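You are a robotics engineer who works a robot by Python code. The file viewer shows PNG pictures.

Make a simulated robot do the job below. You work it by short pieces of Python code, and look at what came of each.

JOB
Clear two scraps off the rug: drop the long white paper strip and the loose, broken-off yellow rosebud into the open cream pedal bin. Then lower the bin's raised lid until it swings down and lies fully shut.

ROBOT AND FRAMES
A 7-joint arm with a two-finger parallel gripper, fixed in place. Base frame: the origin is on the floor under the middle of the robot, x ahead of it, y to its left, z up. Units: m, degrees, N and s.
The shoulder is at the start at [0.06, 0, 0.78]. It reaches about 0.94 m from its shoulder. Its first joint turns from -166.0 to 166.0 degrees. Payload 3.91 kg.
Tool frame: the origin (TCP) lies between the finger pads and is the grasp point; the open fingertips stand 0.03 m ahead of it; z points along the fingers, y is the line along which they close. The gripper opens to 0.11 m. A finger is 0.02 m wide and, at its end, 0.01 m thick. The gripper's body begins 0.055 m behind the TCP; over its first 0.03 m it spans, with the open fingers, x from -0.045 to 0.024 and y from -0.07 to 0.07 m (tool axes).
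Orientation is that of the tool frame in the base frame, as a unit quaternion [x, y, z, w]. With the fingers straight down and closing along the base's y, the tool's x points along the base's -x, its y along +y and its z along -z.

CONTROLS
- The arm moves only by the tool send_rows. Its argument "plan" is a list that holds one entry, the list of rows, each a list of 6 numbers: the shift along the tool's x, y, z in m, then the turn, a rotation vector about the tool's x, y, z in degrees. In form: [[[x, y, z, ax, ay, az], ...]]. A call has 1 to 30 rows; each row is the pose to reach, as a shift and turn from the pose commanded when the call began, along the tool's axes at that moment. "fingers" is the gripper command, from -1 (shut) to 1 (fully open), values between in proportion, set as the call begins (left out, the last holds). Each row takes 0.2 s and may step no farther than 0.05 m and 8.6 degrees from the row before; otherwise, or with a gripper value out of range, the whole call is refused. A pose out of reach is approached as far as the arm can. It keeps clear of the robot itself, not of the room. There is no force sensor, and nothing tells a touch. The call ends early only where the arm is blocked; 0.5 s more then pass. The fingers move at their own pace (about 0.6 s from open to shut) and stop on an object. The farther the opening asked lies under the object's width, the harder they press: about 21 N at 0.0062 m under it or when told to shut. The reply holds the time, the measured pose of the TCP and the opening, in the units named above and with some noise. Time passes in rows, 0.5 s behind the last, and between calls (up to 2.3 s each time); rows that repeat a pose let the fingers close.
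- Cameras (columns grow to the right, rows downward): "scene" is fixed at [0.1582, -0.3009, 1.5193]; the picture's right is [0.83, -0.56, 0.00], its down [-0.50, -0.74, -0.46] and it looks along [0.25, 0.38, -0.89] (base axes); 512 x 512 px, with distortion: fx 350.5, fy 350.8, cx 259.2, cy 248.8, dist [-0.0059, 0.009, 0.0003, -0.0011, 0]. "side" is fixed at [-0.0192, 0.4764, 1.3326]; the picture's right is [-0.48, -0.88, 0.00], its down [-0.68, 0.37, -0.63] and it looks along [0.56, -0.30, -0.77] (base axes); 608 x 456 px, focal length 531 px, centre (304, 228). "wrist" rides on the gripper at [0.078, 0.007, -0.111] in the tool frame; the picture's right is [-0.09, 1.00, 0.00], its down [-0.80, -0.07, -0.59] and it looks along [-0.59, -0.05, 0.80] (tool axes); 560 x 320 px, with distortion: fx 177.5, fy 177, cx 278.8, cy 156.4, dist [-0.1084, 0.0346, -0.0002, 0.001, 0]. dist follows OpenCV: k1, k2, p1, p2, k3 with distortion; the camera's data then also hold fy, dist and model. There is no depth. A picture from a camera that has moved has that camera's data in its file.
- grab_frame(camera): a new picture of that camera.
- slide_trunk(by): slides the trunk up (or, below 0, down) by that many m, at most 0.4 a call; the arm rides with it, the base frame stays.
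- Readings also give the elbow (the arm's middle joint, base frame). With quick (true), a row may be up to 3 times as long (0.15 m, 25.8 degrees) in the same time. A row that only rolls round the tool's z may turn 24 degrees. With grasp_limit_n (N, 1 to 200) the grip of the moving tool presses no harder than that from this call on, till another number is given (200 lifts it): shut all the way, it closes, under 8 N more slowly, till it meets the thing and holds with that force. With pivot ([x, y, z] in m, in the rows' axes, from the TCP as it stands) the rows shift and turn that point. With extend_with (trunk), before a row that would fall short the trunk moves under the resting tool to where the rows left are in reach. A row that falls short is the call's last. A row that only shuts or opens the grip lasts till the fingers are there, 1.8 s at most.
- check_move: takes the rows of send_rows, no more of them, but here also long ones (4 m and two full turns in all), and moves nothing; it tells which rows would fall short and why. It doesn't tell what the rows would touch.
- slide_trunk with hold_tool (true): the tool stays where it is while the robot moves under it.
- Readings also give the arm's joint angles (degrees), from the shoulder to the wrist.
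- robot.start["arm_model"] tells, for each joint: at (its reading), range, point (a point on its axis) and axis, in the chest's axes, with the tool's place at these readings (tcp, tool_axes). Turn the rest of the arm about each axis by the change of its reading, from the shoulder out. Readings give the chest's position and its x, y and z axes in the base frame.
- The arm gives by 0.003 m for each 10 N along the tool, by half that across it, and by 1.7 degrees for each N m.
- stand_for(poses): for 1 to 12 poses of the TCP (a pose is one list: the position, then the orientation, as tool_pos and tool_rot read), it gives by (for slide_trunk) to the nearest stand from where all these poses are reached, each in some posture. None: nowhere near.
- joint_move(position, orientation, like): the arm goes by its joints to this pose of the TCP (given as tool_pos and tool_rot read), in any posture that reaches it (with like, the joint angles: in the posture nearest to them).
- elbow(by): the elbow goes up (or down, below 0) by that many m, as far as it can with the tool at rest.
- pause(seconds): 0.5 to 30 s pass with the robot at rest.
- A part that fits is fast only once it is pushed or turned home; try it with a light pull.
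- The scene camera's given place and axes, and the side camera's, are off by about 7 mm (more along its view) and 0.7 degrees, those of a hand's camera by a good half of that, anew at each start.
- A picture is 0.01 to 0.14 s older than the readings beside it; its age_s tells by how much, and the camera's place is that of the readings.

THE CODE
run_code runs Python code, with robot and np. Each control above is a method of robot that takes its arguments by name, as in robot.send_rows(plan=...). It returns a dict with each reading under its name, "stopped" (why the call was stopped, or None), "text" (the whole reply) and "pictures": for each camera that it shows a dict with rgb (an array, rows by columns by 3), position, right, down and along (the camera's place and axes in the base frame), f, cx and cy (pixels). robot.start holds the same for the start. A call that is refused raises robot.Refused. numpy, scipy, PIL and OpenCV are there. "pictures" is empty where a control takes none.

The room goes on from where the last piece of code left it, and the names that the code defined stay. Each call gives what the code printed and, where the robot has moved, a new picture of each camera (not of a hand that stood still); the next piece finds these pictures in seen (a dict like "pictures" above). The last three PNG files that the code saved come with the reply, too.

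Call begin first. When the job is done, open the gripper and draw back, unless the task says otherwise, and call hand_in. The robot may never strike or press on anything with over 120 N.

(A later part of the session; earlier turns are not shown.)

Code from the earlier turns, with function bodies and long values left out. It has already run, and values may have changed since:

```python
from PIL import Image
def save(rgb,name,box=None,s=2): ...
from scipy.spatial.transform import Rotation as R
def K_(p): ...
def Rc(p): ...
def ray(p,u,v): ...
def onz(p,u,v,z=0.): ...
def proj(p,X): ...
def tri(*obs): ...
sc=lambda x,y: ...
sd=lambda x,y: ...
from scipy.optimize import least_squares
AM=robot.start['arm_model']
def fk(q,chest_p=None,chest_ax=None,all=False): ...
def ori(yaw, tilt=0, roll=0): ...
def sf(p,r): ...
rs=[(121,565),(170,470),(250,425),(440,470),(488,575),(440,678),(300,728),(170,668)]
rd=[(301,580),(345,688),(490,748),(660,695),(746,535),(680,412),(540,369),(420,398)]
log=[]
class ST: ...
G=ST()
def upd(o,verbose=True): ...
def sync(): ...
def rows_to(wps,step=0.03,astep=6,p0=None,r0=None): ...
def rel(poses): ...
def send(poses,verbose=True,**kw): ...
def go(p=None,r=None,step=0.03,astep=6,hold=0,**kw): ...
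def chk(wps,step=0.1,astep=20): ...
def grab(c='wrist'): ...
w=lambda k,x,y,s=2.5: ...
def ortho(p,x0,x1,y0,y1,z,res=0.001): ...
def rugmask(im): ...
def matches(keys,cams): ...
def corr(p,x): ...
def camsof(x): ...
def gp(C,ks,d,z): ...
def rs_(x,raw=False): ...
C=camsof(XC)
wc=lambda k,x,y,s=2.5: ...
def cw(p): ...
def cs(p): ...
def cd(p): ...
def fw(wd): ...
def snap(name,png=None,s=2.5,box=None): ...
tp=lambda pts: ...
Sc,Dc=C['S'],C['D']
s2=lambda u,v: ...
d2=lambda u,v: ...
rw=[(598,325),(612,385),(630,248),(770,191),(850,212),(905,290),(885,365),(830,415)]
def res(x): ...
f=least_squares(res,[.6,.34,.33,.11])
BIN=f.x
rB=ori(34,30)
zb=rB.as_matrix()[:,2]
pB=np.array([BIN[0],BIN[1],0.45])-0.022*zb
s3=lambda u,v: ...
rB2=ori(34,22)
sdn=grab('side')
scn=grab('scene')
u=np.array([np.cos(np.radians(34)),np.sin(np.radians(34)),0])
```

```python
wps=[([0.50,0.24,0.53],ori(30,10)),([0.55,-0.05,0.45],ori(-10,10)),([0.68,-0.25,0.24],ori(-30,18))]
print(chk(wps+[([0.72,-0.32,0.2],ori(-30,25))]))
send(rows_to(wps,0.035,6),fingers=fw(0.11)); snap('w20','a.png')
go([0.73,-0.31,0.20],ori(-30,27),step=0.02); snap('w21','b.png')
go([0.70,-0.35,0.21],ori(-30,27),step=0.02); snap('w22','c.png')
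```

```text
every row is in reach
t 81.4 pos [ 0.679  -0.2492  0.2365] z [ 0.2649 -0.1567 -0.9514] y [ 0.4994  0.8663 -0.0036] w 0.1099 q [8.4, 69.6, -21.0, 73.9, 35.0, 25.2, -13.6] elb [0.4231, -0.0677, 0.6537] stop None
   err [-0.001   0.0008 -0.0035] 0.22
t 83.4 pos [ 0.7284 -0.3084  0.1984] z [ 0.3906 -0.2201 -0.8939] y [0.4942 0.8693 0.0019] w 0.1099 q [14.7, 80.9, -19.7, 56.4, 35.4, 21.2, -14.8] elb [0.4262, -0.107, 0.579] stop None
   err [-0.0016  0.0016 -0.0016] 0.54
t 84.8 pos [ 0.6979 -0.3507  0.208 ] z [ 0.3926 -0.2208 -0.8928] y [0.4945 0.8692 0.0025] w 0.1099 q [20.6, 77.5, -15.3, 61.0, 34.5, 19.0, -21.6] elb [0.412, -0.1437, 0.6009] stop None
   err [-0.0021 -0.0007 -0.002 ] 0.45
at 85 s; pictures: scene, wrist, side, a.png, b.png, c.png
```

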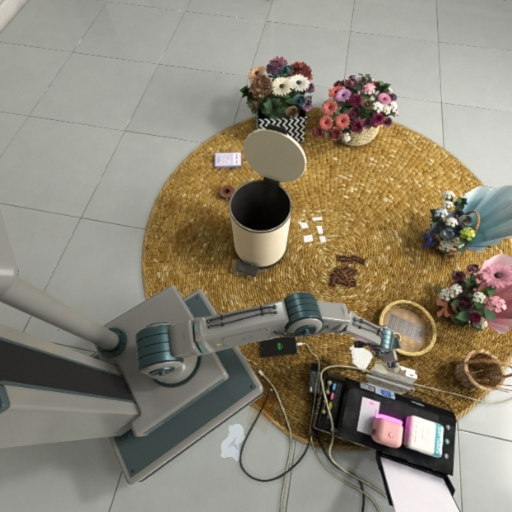

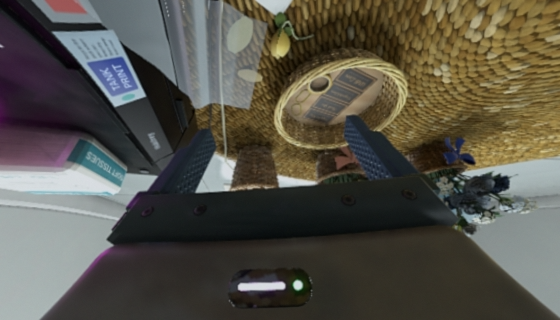

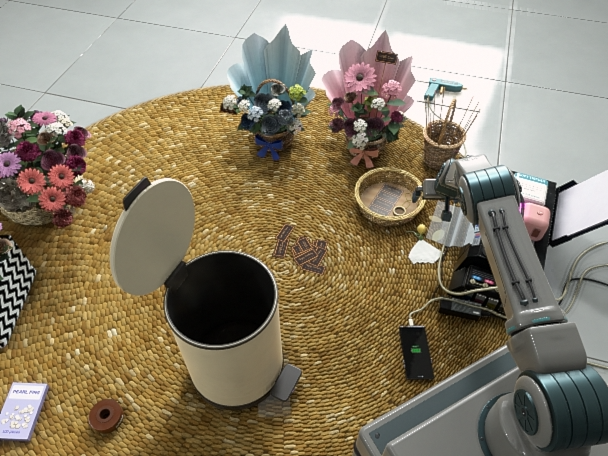

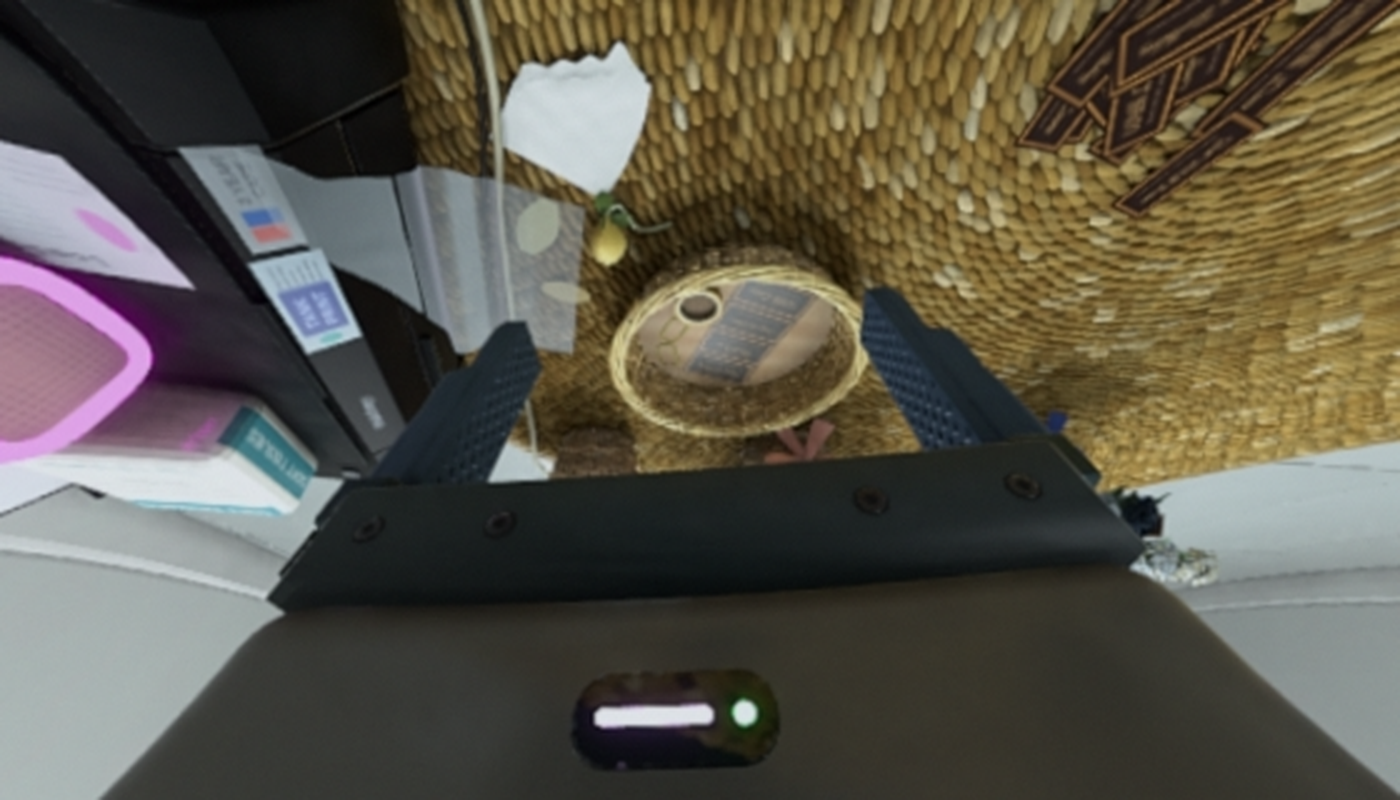

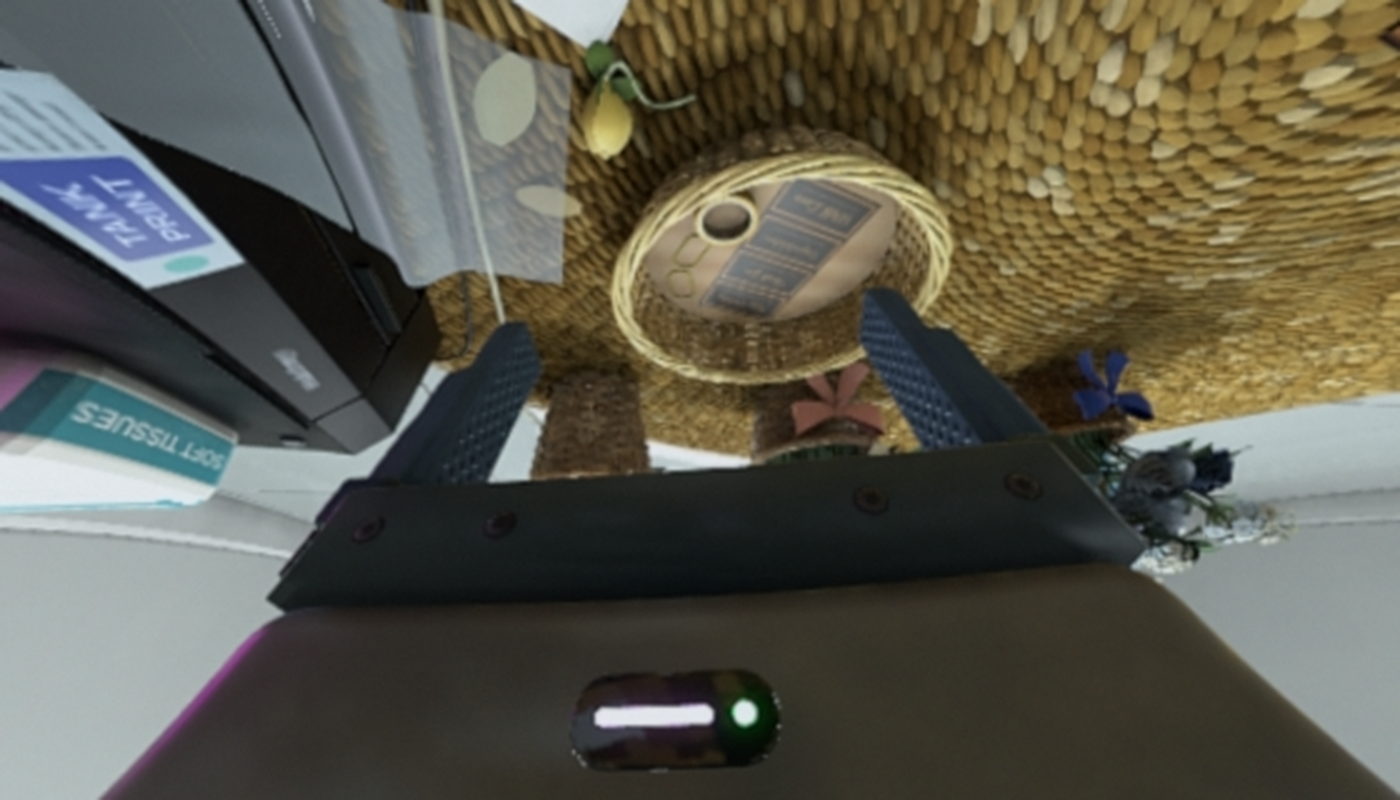

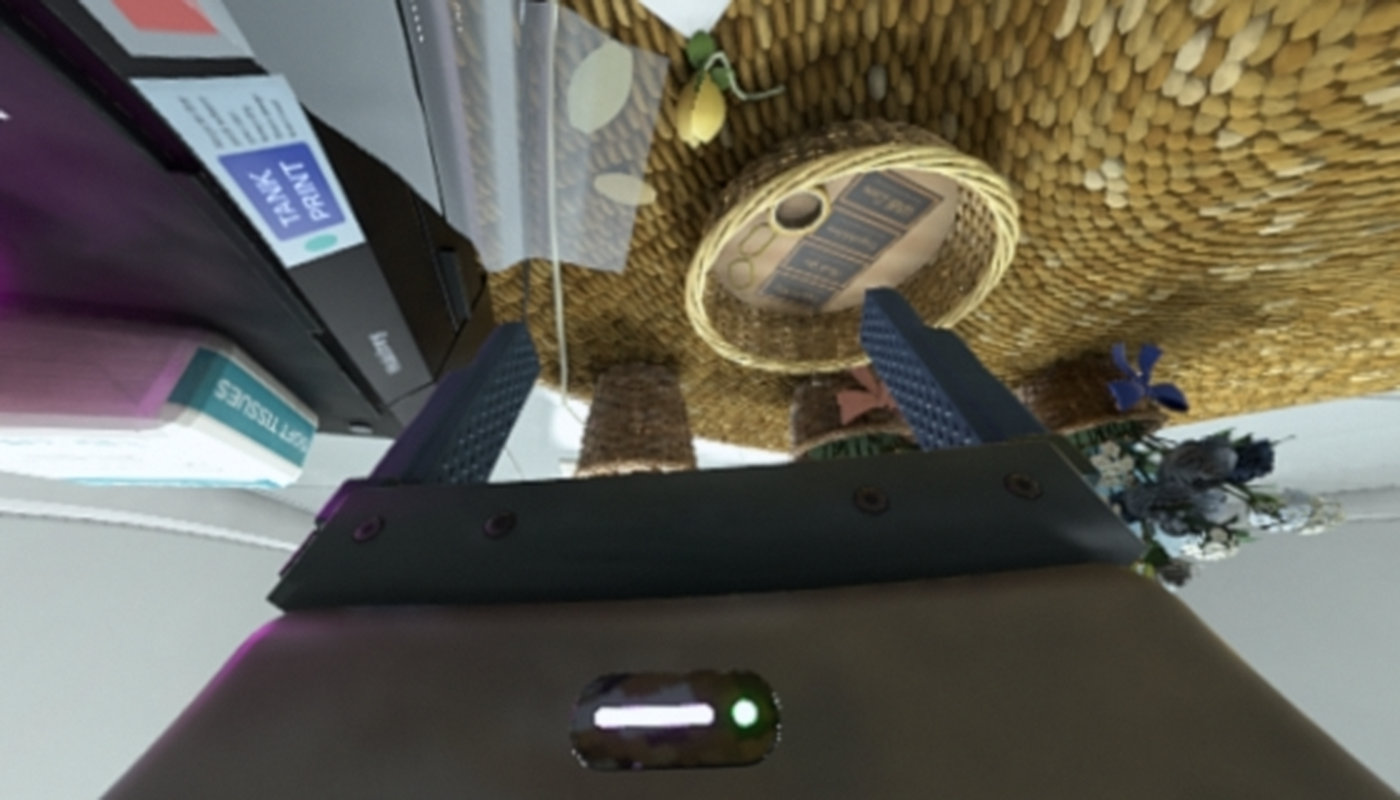

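```python
ob={'bud':[('w20',608,243),('w21',608,124),('w22',700,112),('w7',561,443),('w2',694,374)],
'budtip':[('w20',607,266),('w21',607,158),('w22',694,146)],
'stemend':[('w20',671,225),('w21',695,99),('w22',784,90)],
'stemknee':[('w20',615,208),('w21',617,64),('w22',716,56)],
'leaf':[('w20',603,202),('w21',598,55),('w22',701,47)],
'sheet near':[('w20',585,208),('w21',571,69),('w22',668,58)],
'sheet far':[('w20',574,353),('w21',561,283),('w22',622,271)],
'sheet fold':[('w20',458,353),('w21',410,287),('w22',488,272)],
'petal':[('w20',537,226),('w21',503,99),('w22',600,88)],
'paper tip':[('w20',592,196),('w21',590,47),('w22',688,37)]}
for k,v in ob.items(): print(k,tri(*[wc(*a) for a in v]))
# cable: intersect rays of one view with the polyline of another
def curve3(ka,pa,kb,pb):
    pb=np.array(pb,float);dense=np.vstack([np.linspace(pb[i],pb[i+1],25) for i in range(len(pb)-1)])
    for a in pa:
        best=min((tri(wc(ka,*a),wc(kb,*b)) for b in dense),key=lambda t:t[1][0]); print('  ',a,best)
print('cable')
curve3('w20',[(478,10),(492,80),(498,160),(506,260),(512,315)],'w2',[(400,228),(450,203),(500,193),(550,205),(585,240),(608,285),(620,350),(632,410),(647,470)])
curve3('w21',[(440,20),(450,100),(475,210),(500,315)],'w22',[(553,5),(551,100),(554,200),(560,300),(566,400)])
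print('basket rim')
def resb(x):
    r=[]
    for k,pts in [('w20',[(615,355),(660,292),(740,268),(830,285),(868,340),(730,432),(640,405)]),('w21',[(618,290),(680,205),(790,160),(900,180),(947,240),(760,378),(650,350)]),('w22',[(692,285),(750,200),(880,150),(980,170),(1014,220),(800,366)])]:
        for a in pts: r.append(np.linalg.norm(onz(*wc(k,*a),x[2])[:2]-x[:2])-x[3])
    return r
f=least_squares(resb,[.88,-.33,.07,.11]);print(f.x,np.abs(f.fun).max())
B2=(0.55,0.9,-0.5,-0.2)
Image.fromarray(np.hstack([ortho(C[k],*B2,0.024,0.0005) for k in ['w20','w22']])).save('a.png')
```

```text
bud (array([ 0.7274, -0.3535,  0.034 ]), [0.0013, 0.0004, 0.0038, 0.0023, 0.0014])
budtip (array([ 0.7411, -0.3687,  0.0338]), [0.0023, 0.0012, 0.0026])
stemend (array([ 0.7508, -0.3134,  0.0172]), [0.0015, 0.0008, 0.0022])
stemknee (array([ 0.7104, -0.3332,  0.0255]), [0.0024, 0.0013, 0.0024])
leaf (array([ 0.7019, -0.3371,  0.0258]), [0.0019, 0.0008, 0.002])
sheet near (array([ 0.7011, -0.3567,  0.0149]), [0.0022, 0.0007, 0.0025])
sheet far (array([ 0.8171, -0.4965,  0.0051]), [0.0025, 0.0008, 0.0027])
sheet fold (array([ 0.7139, -0.521 ,  0.064 ]), [0.0015, 0.0003, 0.0018])
petal (array([ 0.6882, -0.3938,  0.0207]), [0.0015, 0.0006, 0.0016])
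paper tip (array([ 0.6962, -0.3403,  0.0225]), [0.0022, 0.003, 0.0025])
cable
   (478, 10) (array([ 0.5771, -0.3514, -0.0692]), [0.0, 0.0])
   (492, 80) (array([ 0.6065, -0.3319,  0.0312]), [0.0001, 0.0001])
   (498, 160) (array([0.5008, 0.2271, 1.0011]), [0.0001, 0.0001])
   (506, 260) (array([0.5211, 0.0019, 0.5517]), [0.0001, 0.0001])
   (512, 315) (array([ 0.5208, -0.0298,  0.4823]), [0.0, 0.0])
   (440, 20) (array([ 0.6495, -0.39  ,  0.0122]), [0.0002, 0.0002])
   (450, 100) (array([ 0.6716, -0.4156,  0.0212]), [0.0003, 0.0003])
   (475, 210) (array([ 0.7218, -0.4718,  0.0191]), [0.0, 0.0])
   (500, 315) (array([ 0.7964, -0.5504,  0.0252]), [0.0007, 0.0007])
basket rim
[ 0.8785 -0.3316  0.0679  0.1124] 0.005041143375647025
at 85 s; pictures: a.png
```

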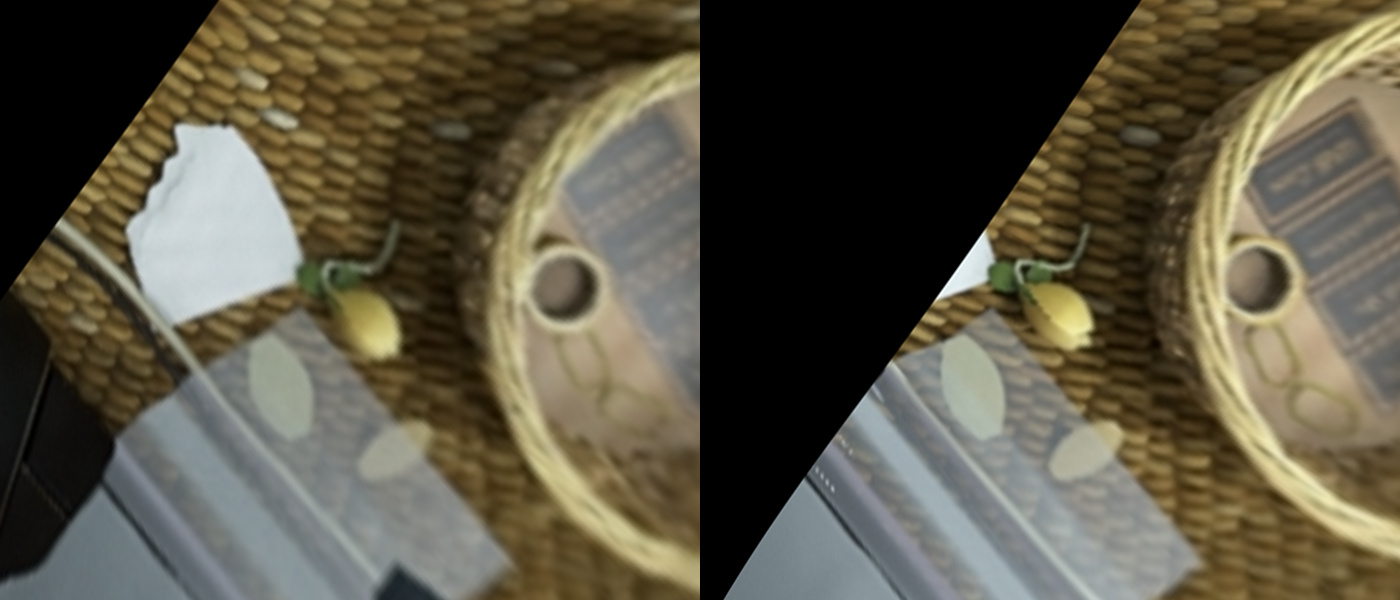

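```python
L=[l for l in log if l['trunk travel left (down, up)'][0]>-0.005 and l['t']>7]
cp0,ca0=L[-1]['chest position'],L[-1]['chest axes']
FP=np.array([fk(l['joint angles'],cp0,ca0)[0] for l in L]);MP=np.array([l['tool_pos'] for l in L])
rr,_=R.align_vectors(MP-MP.mean(0),FP-FP.mean(0));tt=MP.mean(0)-rr.apply(FP.mean(0))
print(np.degrees(rr.as_rotvec()),tt,np.abs(rr.apply(FP)+tt-MP).max(0))
def fk2(q):
    p,Rm,pts=fk(q,cp0,ca0,True); return rr.apply(p)+tt, rr.as_matrix()@Rm, rr.apply(pts)+tt
lo,hi=np.array(AM['range']).T
def ik(p,r,q0):
    def e(q):
        a,b,_=fk2(q); return np.r_[(a-p)*1000,np.degrees((R.from_matrix(b)*r.inv()).as_rotvec())*5,(q-q0)*0.003]
    f=least_squares(e,np.clip(q0,lo+.1,hi-.1),bounds=(lo,hi)); return f.x,np.linalg.norm(f.fun[:3])
q0=np.array(G.o['joint angles'],float)
budc=np.array([0.732,-0.358,0.026])
for az in (-30,-40,-48):
    for t in (25,30,35,40,45):
        r=ori(az,t);p=budc-0.022*r.as_matrix()[:,2]
        q,e=ik(p,r,q0);print(az,t,np.round(q),round(e,1),chk([(p+[0,0,0.1],r),(p,r)],0.03)[:150])
```

```text
[-0.0081 -1.1729  0.0256] [-0.004   0.0009  0.0032] [0.0017 0.0016 0.0021]
-30 25 [ 27. 112.  -4.  12.   3.  31.   3.] 14.6 would fall short: row 7 (row 7: the arm is stretched; short by 0.019 m and 0.0 degrees; no clear posture reaches the last pose from here; with extend_
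-30 30 [ 26. 113. -12.  12.  11.  26.   2.] 5.1 every row is in reach
-30 35 [ 23. 109. -22.  24.  34.  15. -10.] 0.0 every row is in reach
-30 40 [ 24. 106. -11.  32.  35.   4. -22.] 0.0 every row is in reach
-30 45 [ 28. 105.   1.  37.  23.  -6. -22.] 0.0 every row is in reach
-40 25 [ 26. 112.  -1.  12. -10.  32.  22.] 16.4 would fall short: row 7 (row 7: the arm is stretched; short by 0.022 m and 0.0 degrees; no clear posture reaches the last pose from here; with extend_
-40 30 [ 23. 113. -24.  12.  15.  28.  20.] 7.3 every row is in reach
-40 35 [ 20. 113. -37.  17.  29.  20.  19.] 0.0 every row is in reach
-40 40 [  32.  108.   24.   29.   89.  -18. -103.] 0.0 every row is in reach
-40 45 [ 22. 106.  -7.  34.  80.  -9. -61.] 0.0 every row is in reach
-48 25 [ 22. 112. -26.  12.  14.  34.  30.] 19.3 would fall short: row 6, 7 (row 6: the arm is stretched; short by 0.007 m and 0.0 degrees; no clear posture reaches the last pose from here; with exte
-48 30 [ 21. 113. -33.  12.  16.  30.  34.] 11.1 would fall short: row 7 (row 7: the arm is stretched; short by 0.008 m and 0.0 degrees; no clear posture reaches the last pose from here; with extend_
-48 35 [ 20. 115. -38.  12.  15.  26.  40.] 4.0 every row is in reach
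-48 40 [  29.  112.   30.   21.   90.  -26. -104.] 0.0 every row is in reach
-48 45 [ 26. 109.  13.  28.  83. -22. -80.] 0.0 every row is in reach
at 85 s; pictures: scene, wrist, side
```

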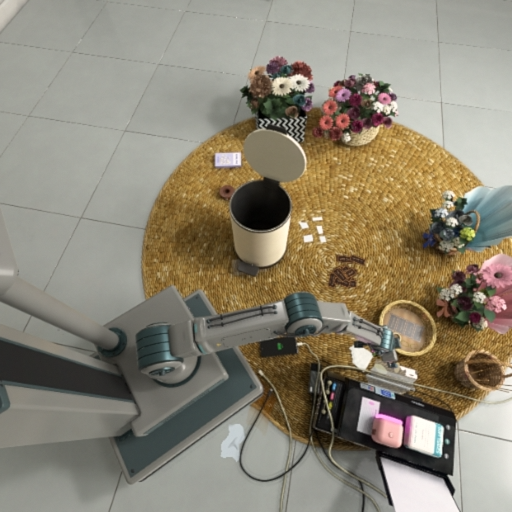

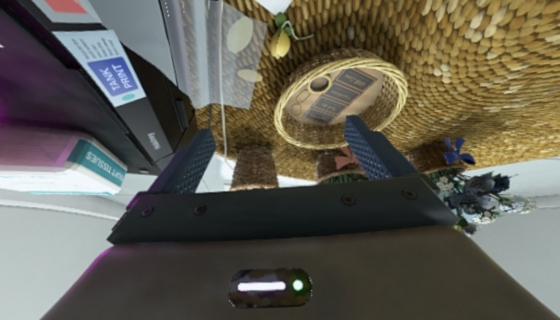

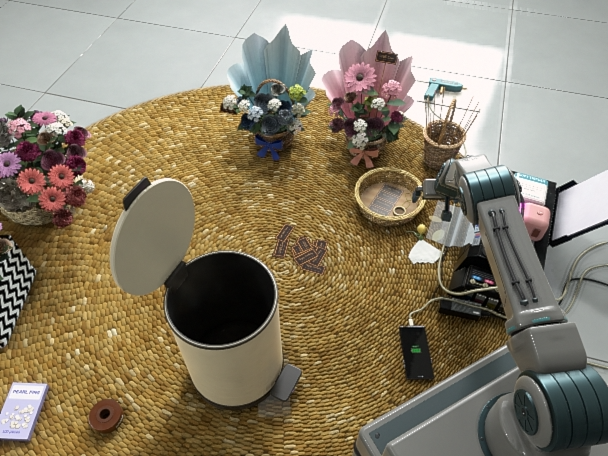

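```python
rU=ori(-40,38); zu=rU.as_matrix()[:,2]; yu=rU.as_matrix()[:,1]
budc=np.array([0.731,-0.357,0.026])
pg=budc-0.021*zu
print(pg,chk([(pg-0.14*zu,rU),(pg,rU)],0.03))
go(pg-0.16*zu,rU,step=0.02,astep=4,fingers=fw(0.05))
go(pg-0.09*zu,step=0.015); snap('w23','a.png')
go(pg-0.05*zu,step=0.01); snap('w24','b.png',5,(190,40,370,200))
for k in ('w23','w24'): print(proj(C[k],budc))
```

```text
[ 0.7211 -0.3487  0.0425] every row is in reach
t 87.6 pos [ 0.6436 -0.2853  0.1671] z [ 0.4701 -0.3947 -0.7894] y [0.6434 0.7656 0.0003] w 0.0501 q [23.1, 73.8, 0.9, 85.4, 38.4, -18.9, -24.1] elb [0.4074, -0.1474, 0.629] stop None
   err [-0.002   0.0001 -0.0015] 0.14
t 89.2 pos [ 0.6773 -0.3134  0.1125] z [ 0.4721 -0.3948 -0.7882] y [0.6418 0.7668 0.0003] w 0.0501 q [20.6, 85.3, -5.3, 67.7, 43.6, -10.9, -25.2] elb [0.417, -0.1389, 0.5523] stop None
   err [-0.0013 -0.0003 -0.001 ] 0.08
t 91.4 pos [ 0.6956 -0.328   0.079 ] z [ 0.4748 -0.3931 -0.7874] y [0.6398 0.7685 0.0021] w 0.0501 q [17.1, 94.1, -14.8, 54.3, 51.2, -2.9, -23.8] elb [0.4205, -0.1208, 0.4946] stop None
   err [-0.0019  0.0009 -0.0029] 0.26
[[276.0067  99.9601]]
[[276.0085 111.8536]]
at 92 s; pictures: scene, wrist, side, a.png, b.png
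```

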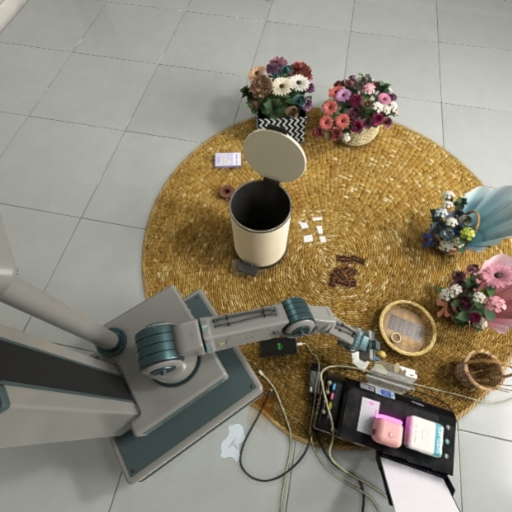

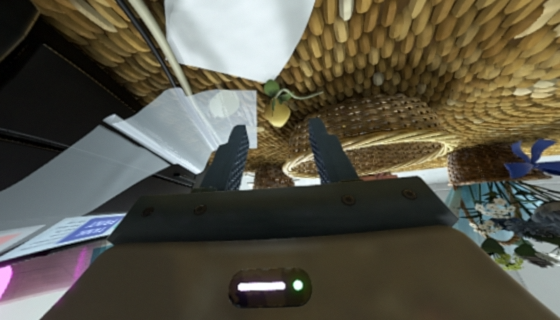

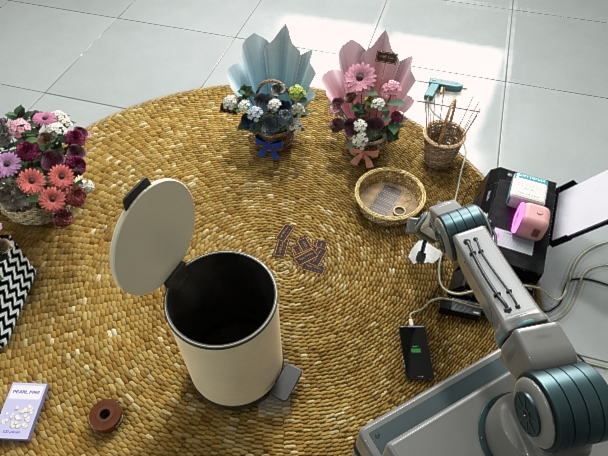

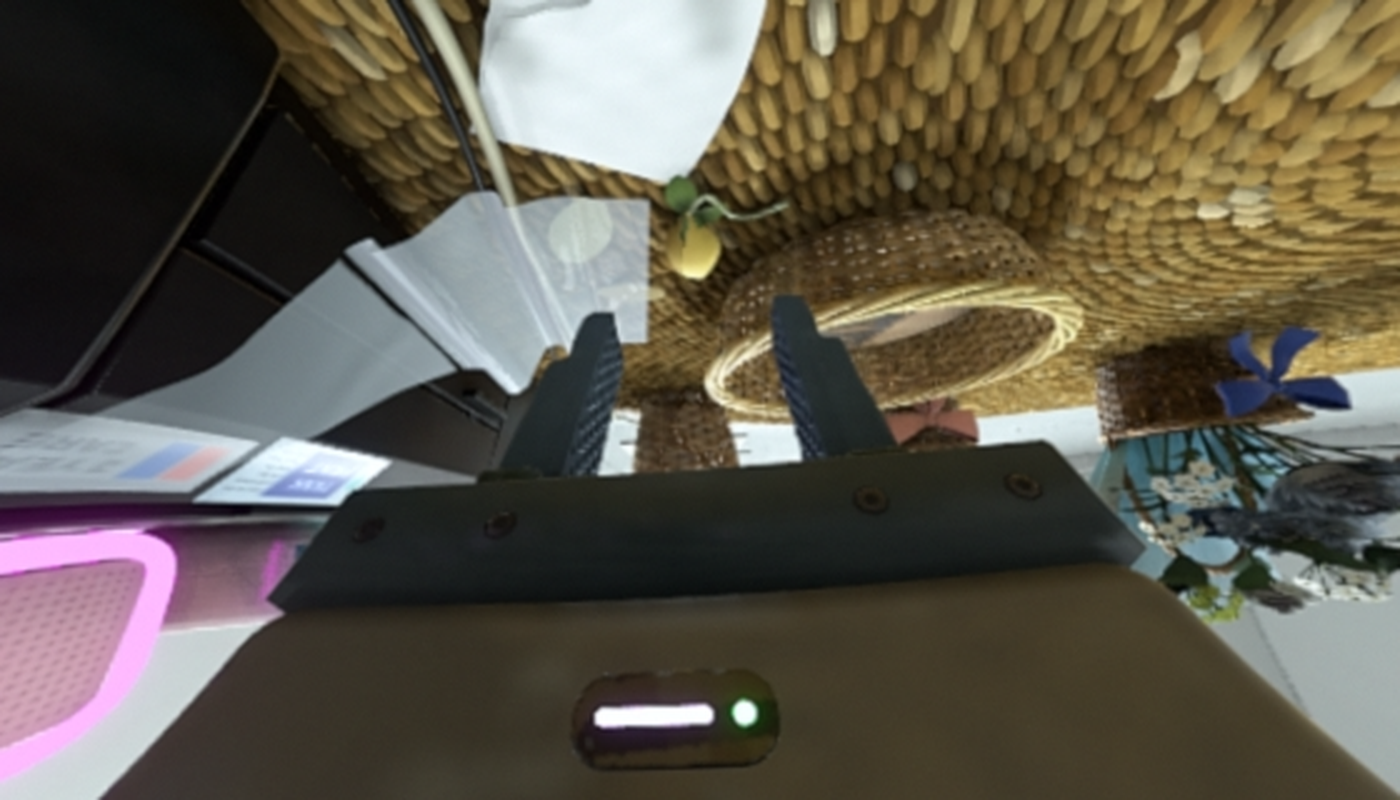

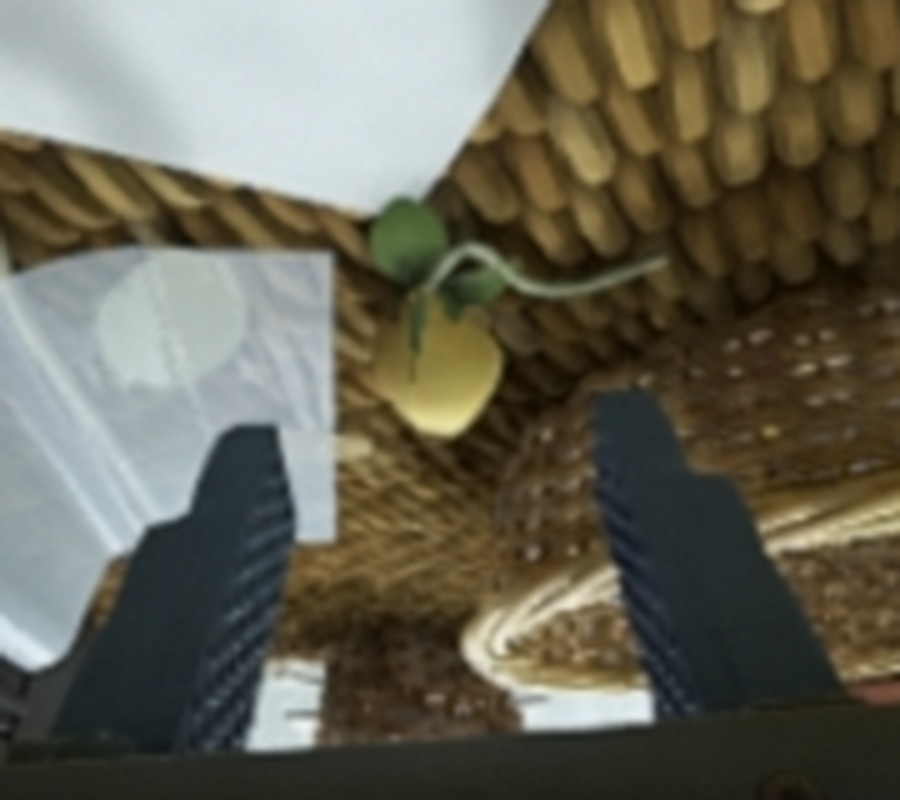

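```python
z5=lambda k,x,y:(C[k],190+x/5-.5,40+y/5-.5)
print('bud',tri(z5('w24',438,366),wc('w23',694,250),wc('w20',608,243),wc('w21',608,124),wc('w22',700,112)))
print('bud',tri(z5('w24',438,366),wc('w23',694,250),wc('w21',608,124)))
print('sheet',tri(z5('w24',333,253),wc('w23',649,200),wc('w20',585,208),wc('w21',571,69),wc('w22',668,58)))
print('sheet far',tri(z5('w24',335,541),wc('w23',647,342),wc('w20',574,353),wc('w21',561,283),wc('w22',622,271)))
print('stem end',tri(z5('w24',668,262),wc('w23',788,205),wc('w20',671,225),wc('w21',695,99)))
budc=np.array([0.7315,-0.3565,0.026])
pg=budc-0.023*zu+np.array([0.002,-0.001,0.002])   # last term: the standing pose error seen here
go(pg-0.022*zu,step=0.008,fingers=fw(0.043),hold=1); snap('w25','a.png',5,(190,40,370,200))
print(G.mp,'bud in tool',G.mr.inv().apply(budc-G.mp),proj(C['w25'],budc))
save(grab('scene')['rgb'],'b.png',(330,310,430,400),8);save(grab('side')['rgb'],'c.png',(380,180,480,280),8)
```

```text
bud (array([ 0.7295, -0.3558,  0.0277]), [0.0013, 0.0017, 0.0024, 0.0004, 0.0028])
bud (array([ 0.7304, -0.3554,  0.0274]), [0.0006, 0.001, 0.0009])
sheet (array([ 0.7029, -0.3576,  0.0109]), [0.0015, 0.0017, 0.0025, 0.0004, 0.0029])
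sheet far (array([ 0.8118, -0.4888,  0.0131]), [0.0016, 0.0013, 0.0022, 0.0008, 0.0035])
stem end (array([ 0.7544, -0.3137,  0.0128]), [0.002, 0.0015, 0.0022, 0.0009])
t 93.2 pos [ 0.7102 -0.34    0.0614] z [ 0.4761 -0.3911 -0.7876] y [0.638  0.77   0.0033] w 0.0432 q [14.0, 102.0, -28.3, 42.7, 56.6, 5.4, -15.8] elb [0.4083, -0.1081, 0.4455] stop None
   err [-0.0021 -0.0003 -0.0021] 0.41
[ 0.7103 -0.3399  0.0615] bud in tool [0.0008 0.0007 0.0445] [[275.4396 120.0682]]
at 94 s; pictures: scene, wrist, side, a.png, b.png, c.png
```

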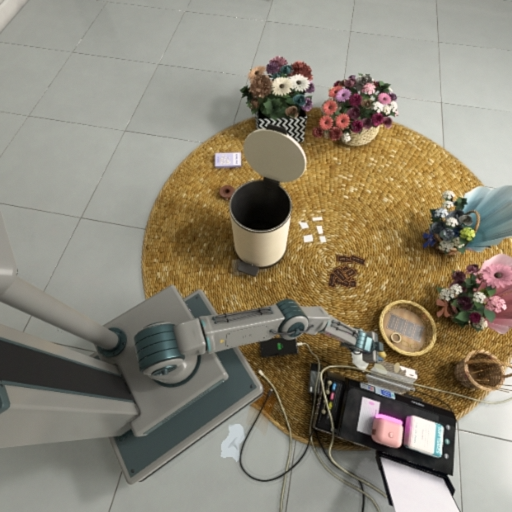

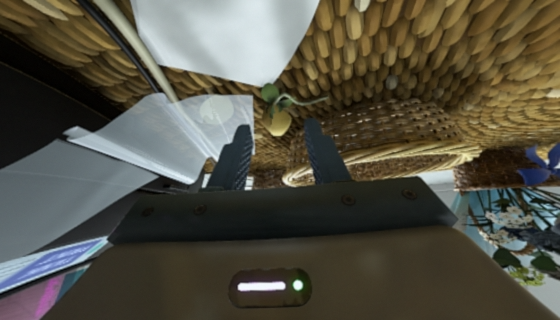

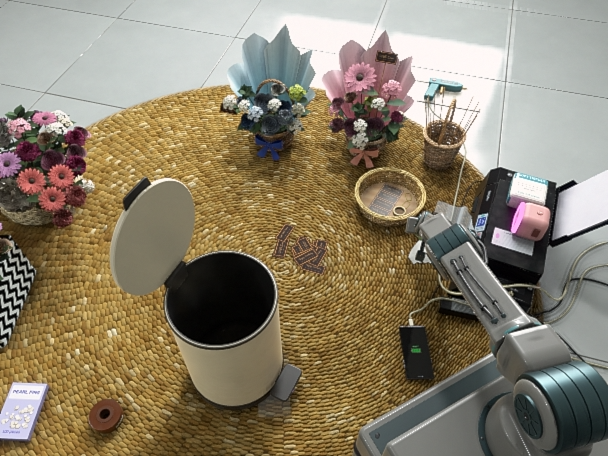

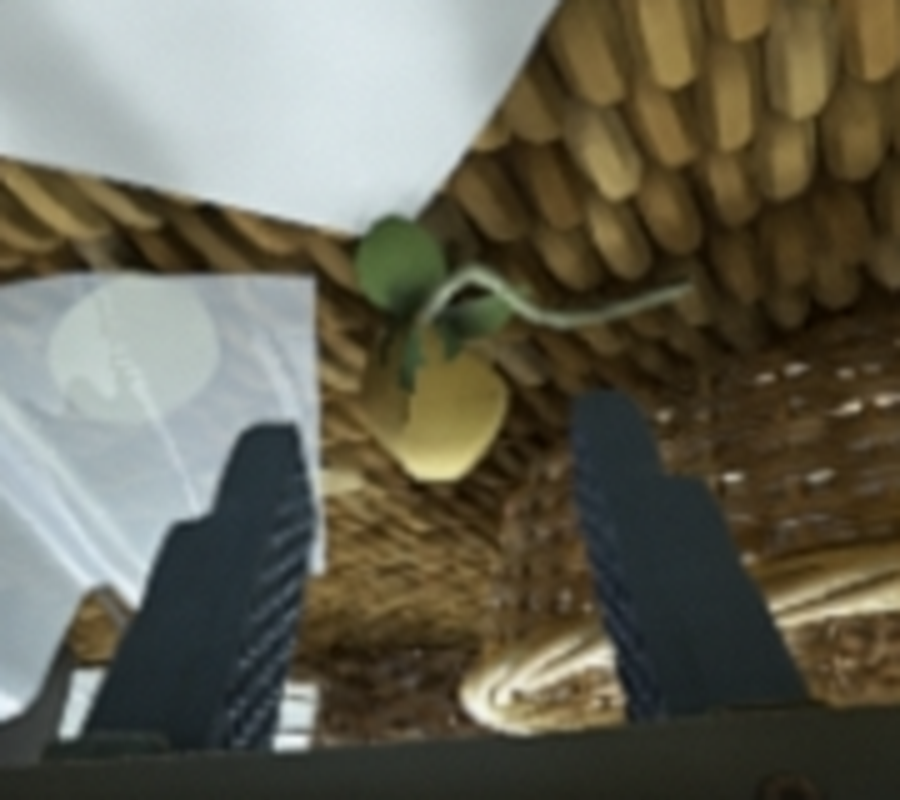

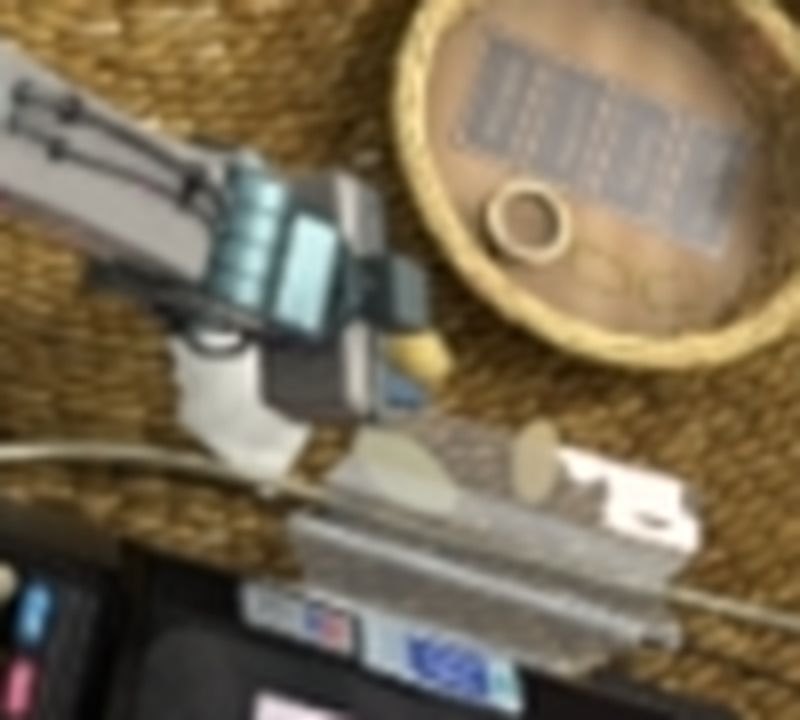

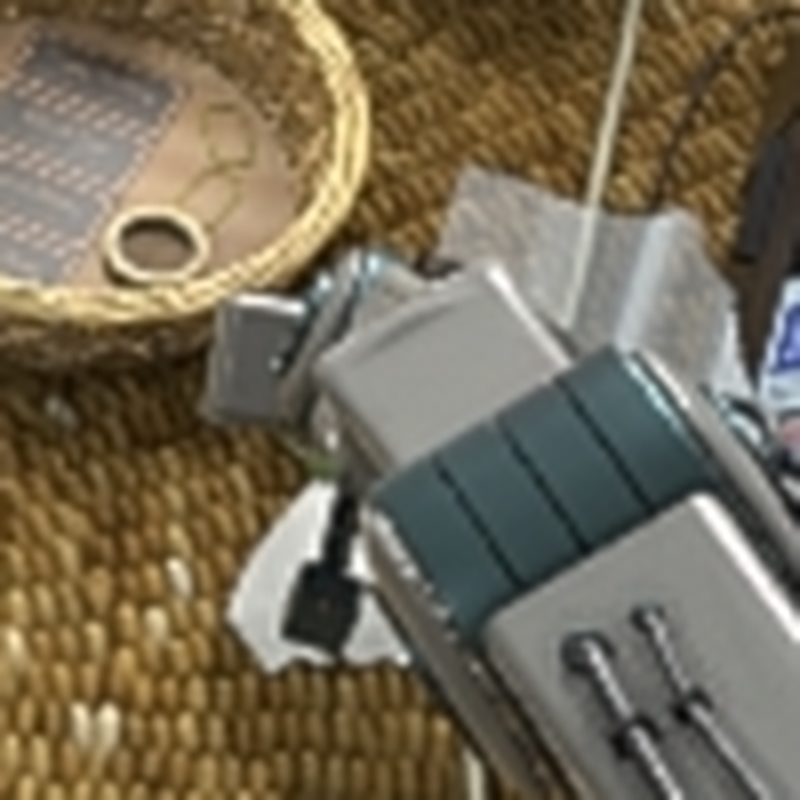

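```python
go(pg+0.001*zu,step=0.005,hold=2); snap('w26','a.png',5,(190,60,370,200))
print(G.mp,'bud in tool',G.mr.inv().apply(budc-G.mp),proj(C['w26'],budc))
```

```text
t 95.8 pos [ 0.7222 -0.3484  0.0437] z [ 0.4763 -0.3936 -0.7863] y [0.6397 0.7687 0.0028] w 0.0432 q [14.9, 112.7, -47.9, 25.2, 55.2, 15.1, 5.3] elb [0.3804, -0.1175, 0.3873] stop None
   err [-0.0009  0.0004 -0.0016] 0.32
[ 0.7221 -0.3484  0.0435] bud in tool [ 0.001  -0.0003  0.0214] [[275.7606 131.5572]]
at 96 s; pictures: scene, wrist, side, a.png
```

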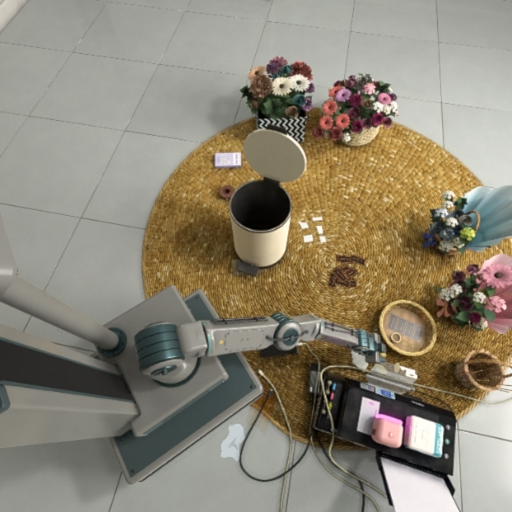

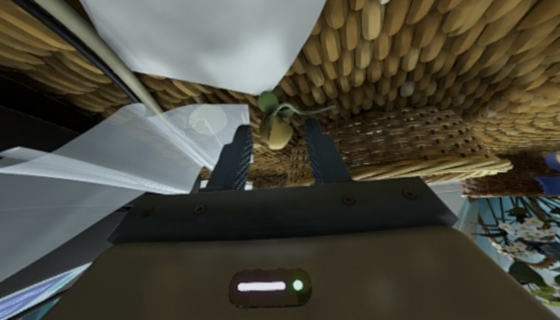

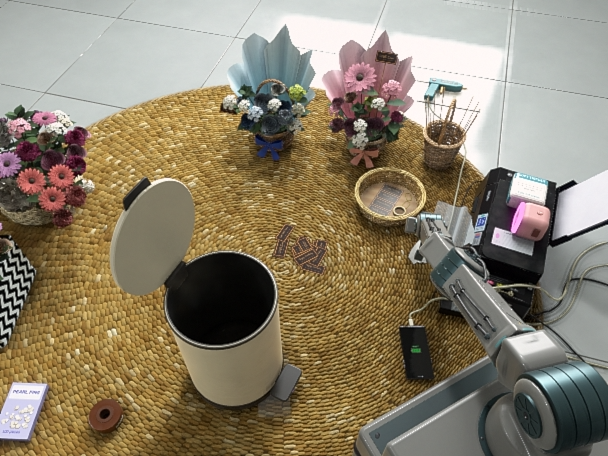

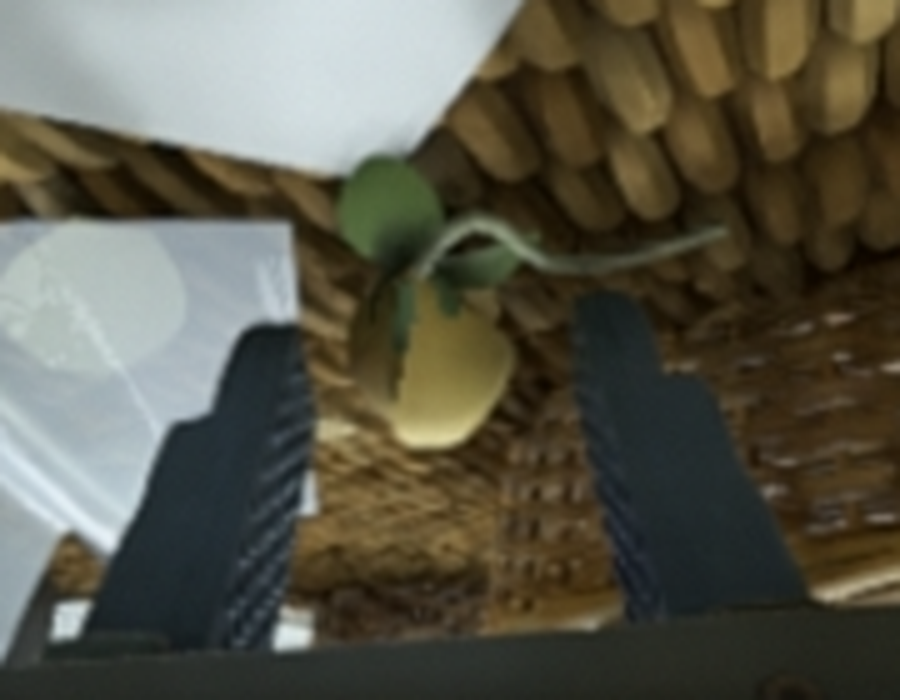

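```python
go(pg+0.002*zu,hold=1)
go(hold=7,fingers=-1,grasp_limit_n=6); snap('w27','a.png',5,(190,60,370,200)); print(G.o['gripper_width'])
go(G.p-0.012*zu+[0,0,0.018],step=0.005); snap('w28','b.png',5,(190,60,370,200)); print(G.o['gripper_width'])
```

```text
t 96.9 pos [ 0.7215 -0.3491  0.0417] z [ 0.4748 -0.3931 -0.7874] y [0.6398 0.7685 0.0021] w 0.0432 q [15.1, 113.0, -48.4, 24.6, 55.0, 15.3, 5.9] elb [0.3802, -0.1181, 0.3833] stop None
   err [-0.0021  0.0001 -0.0028] 0.26
t 100.4 pos [ 0.7219 -0.3491  0.0421] z [ 0.4843 -0.3894 -0.7835] y [0.6354 0.7721 0.009 ] w 0.02 q [15.1, 112.5, -46.6, 25.4, 55.5, 14.3, 3.7] elb [0.3839, -0.116, 0.3895] stop None
   err [-0.0017  0.0001 -0.0024] 0.86
0.0194
t 102.6 pos [ 0.7173 -0.346   0.0683] z [ 0.4768 -0.3932 -0.7861] y [0.6383 0.7698 0.0022] w 0.0186 q [13.3, 103.3, -33.3, 39.9, 57.1, 8.7, -11.5] elb [0.4104, -0.1034, 0.4355] stop None
   err [-0.0006 -0.0016 -0.0037] 0.4
0.0187
at 103 s; pictures: scene, wrist, side, a.png, b.png
```

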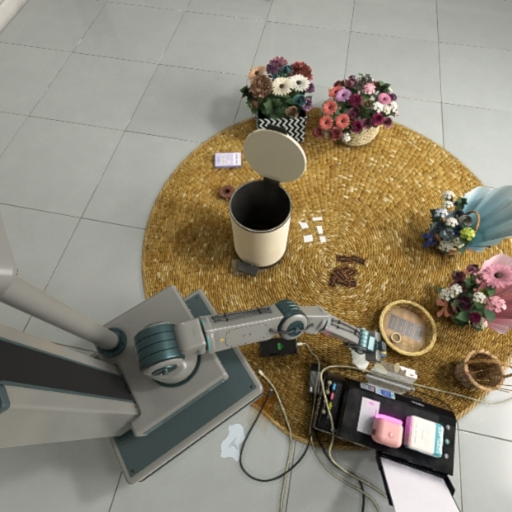

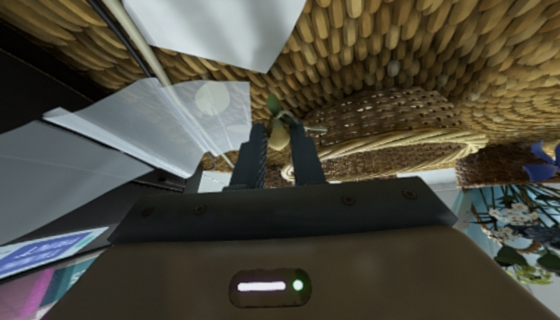

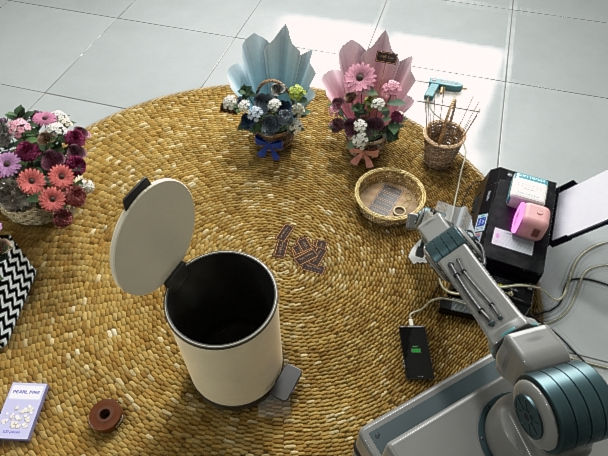

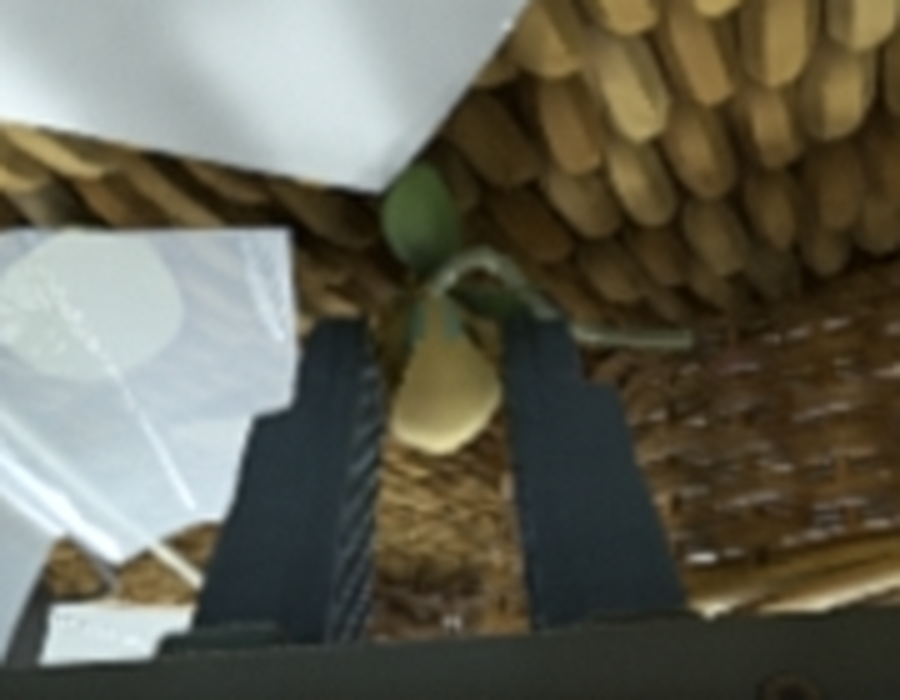

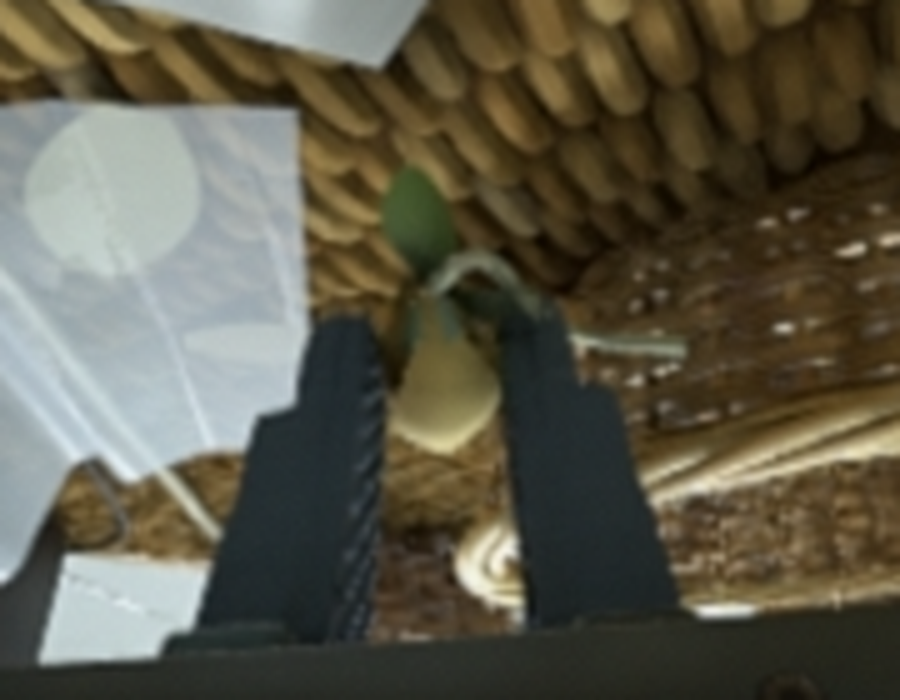

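```python
go(G.p-0.06*zu,step=0.01); go(G.p+[-0.04,0.04,0.12],ori(-33,33),step=0.02,astep=3); snap('w29','a.png',5,(190,60,370,200)); print(G.o['gripper_width'])
if G.o['gripper_width']>0.012:
    wps=[([0.58,-0.08,0.44],ori(-10,25)),([0.52,0.2,0.50],ori(25,20)),([BIN[0]-0.012,BIN[1]-0.008,0.47],ori(34,20))]
    print(chk(wps))
    send(rows_to(wps,0.025,4)); snap('w30','b.png'); print(G.o['gripper_width'])
```

```text
t 105.7 pos [ 0.6879 -0.3202  0.1166] z [ 0.4776 -0.3915 -0.7865] y [0.6378 0.7702 0.0039] w 0.0187 q [20.1, 85.2, -7.0, 65.5, 47.4, -8.4, -28.0] elb [0.4168, -0.1352, 0.5482] stop None
   err [-0.0017  0.0005 -0.0027] 0.45
t 108.1 pos [ 0.6473 -0.2818  0.2358] z [ 0.4585 -0.2957 -0.8381] y [0.5439 0.8391 0.0015] w 0.0177 q [22.1, 63.8, -2.3, 89.4, 40.9, -6.1, -31.6] elb [0.389, -0.1366, 0.6862] stop None
   err [-0.0023 -0.0011 -0.0035] 0.12
0.0177
every row is in reach
t 116.2 pos [0.5872 0.3328 0.4697] z [ 0.279   0.1924 -0.9408] y [-0.5597  0.8287  0.0035] w 0.0176 q [-42.3, 39.3, -16.2, 89.1, 20.9, 35.4, -17.8] elb [0.267, 0.1737, 0.8222] stop None
   err [-0.0003 -0.0033 -0.0003] 0.28
0.0176
at 117 s; pictures: scene, wrist, side, a.png, b.png
```

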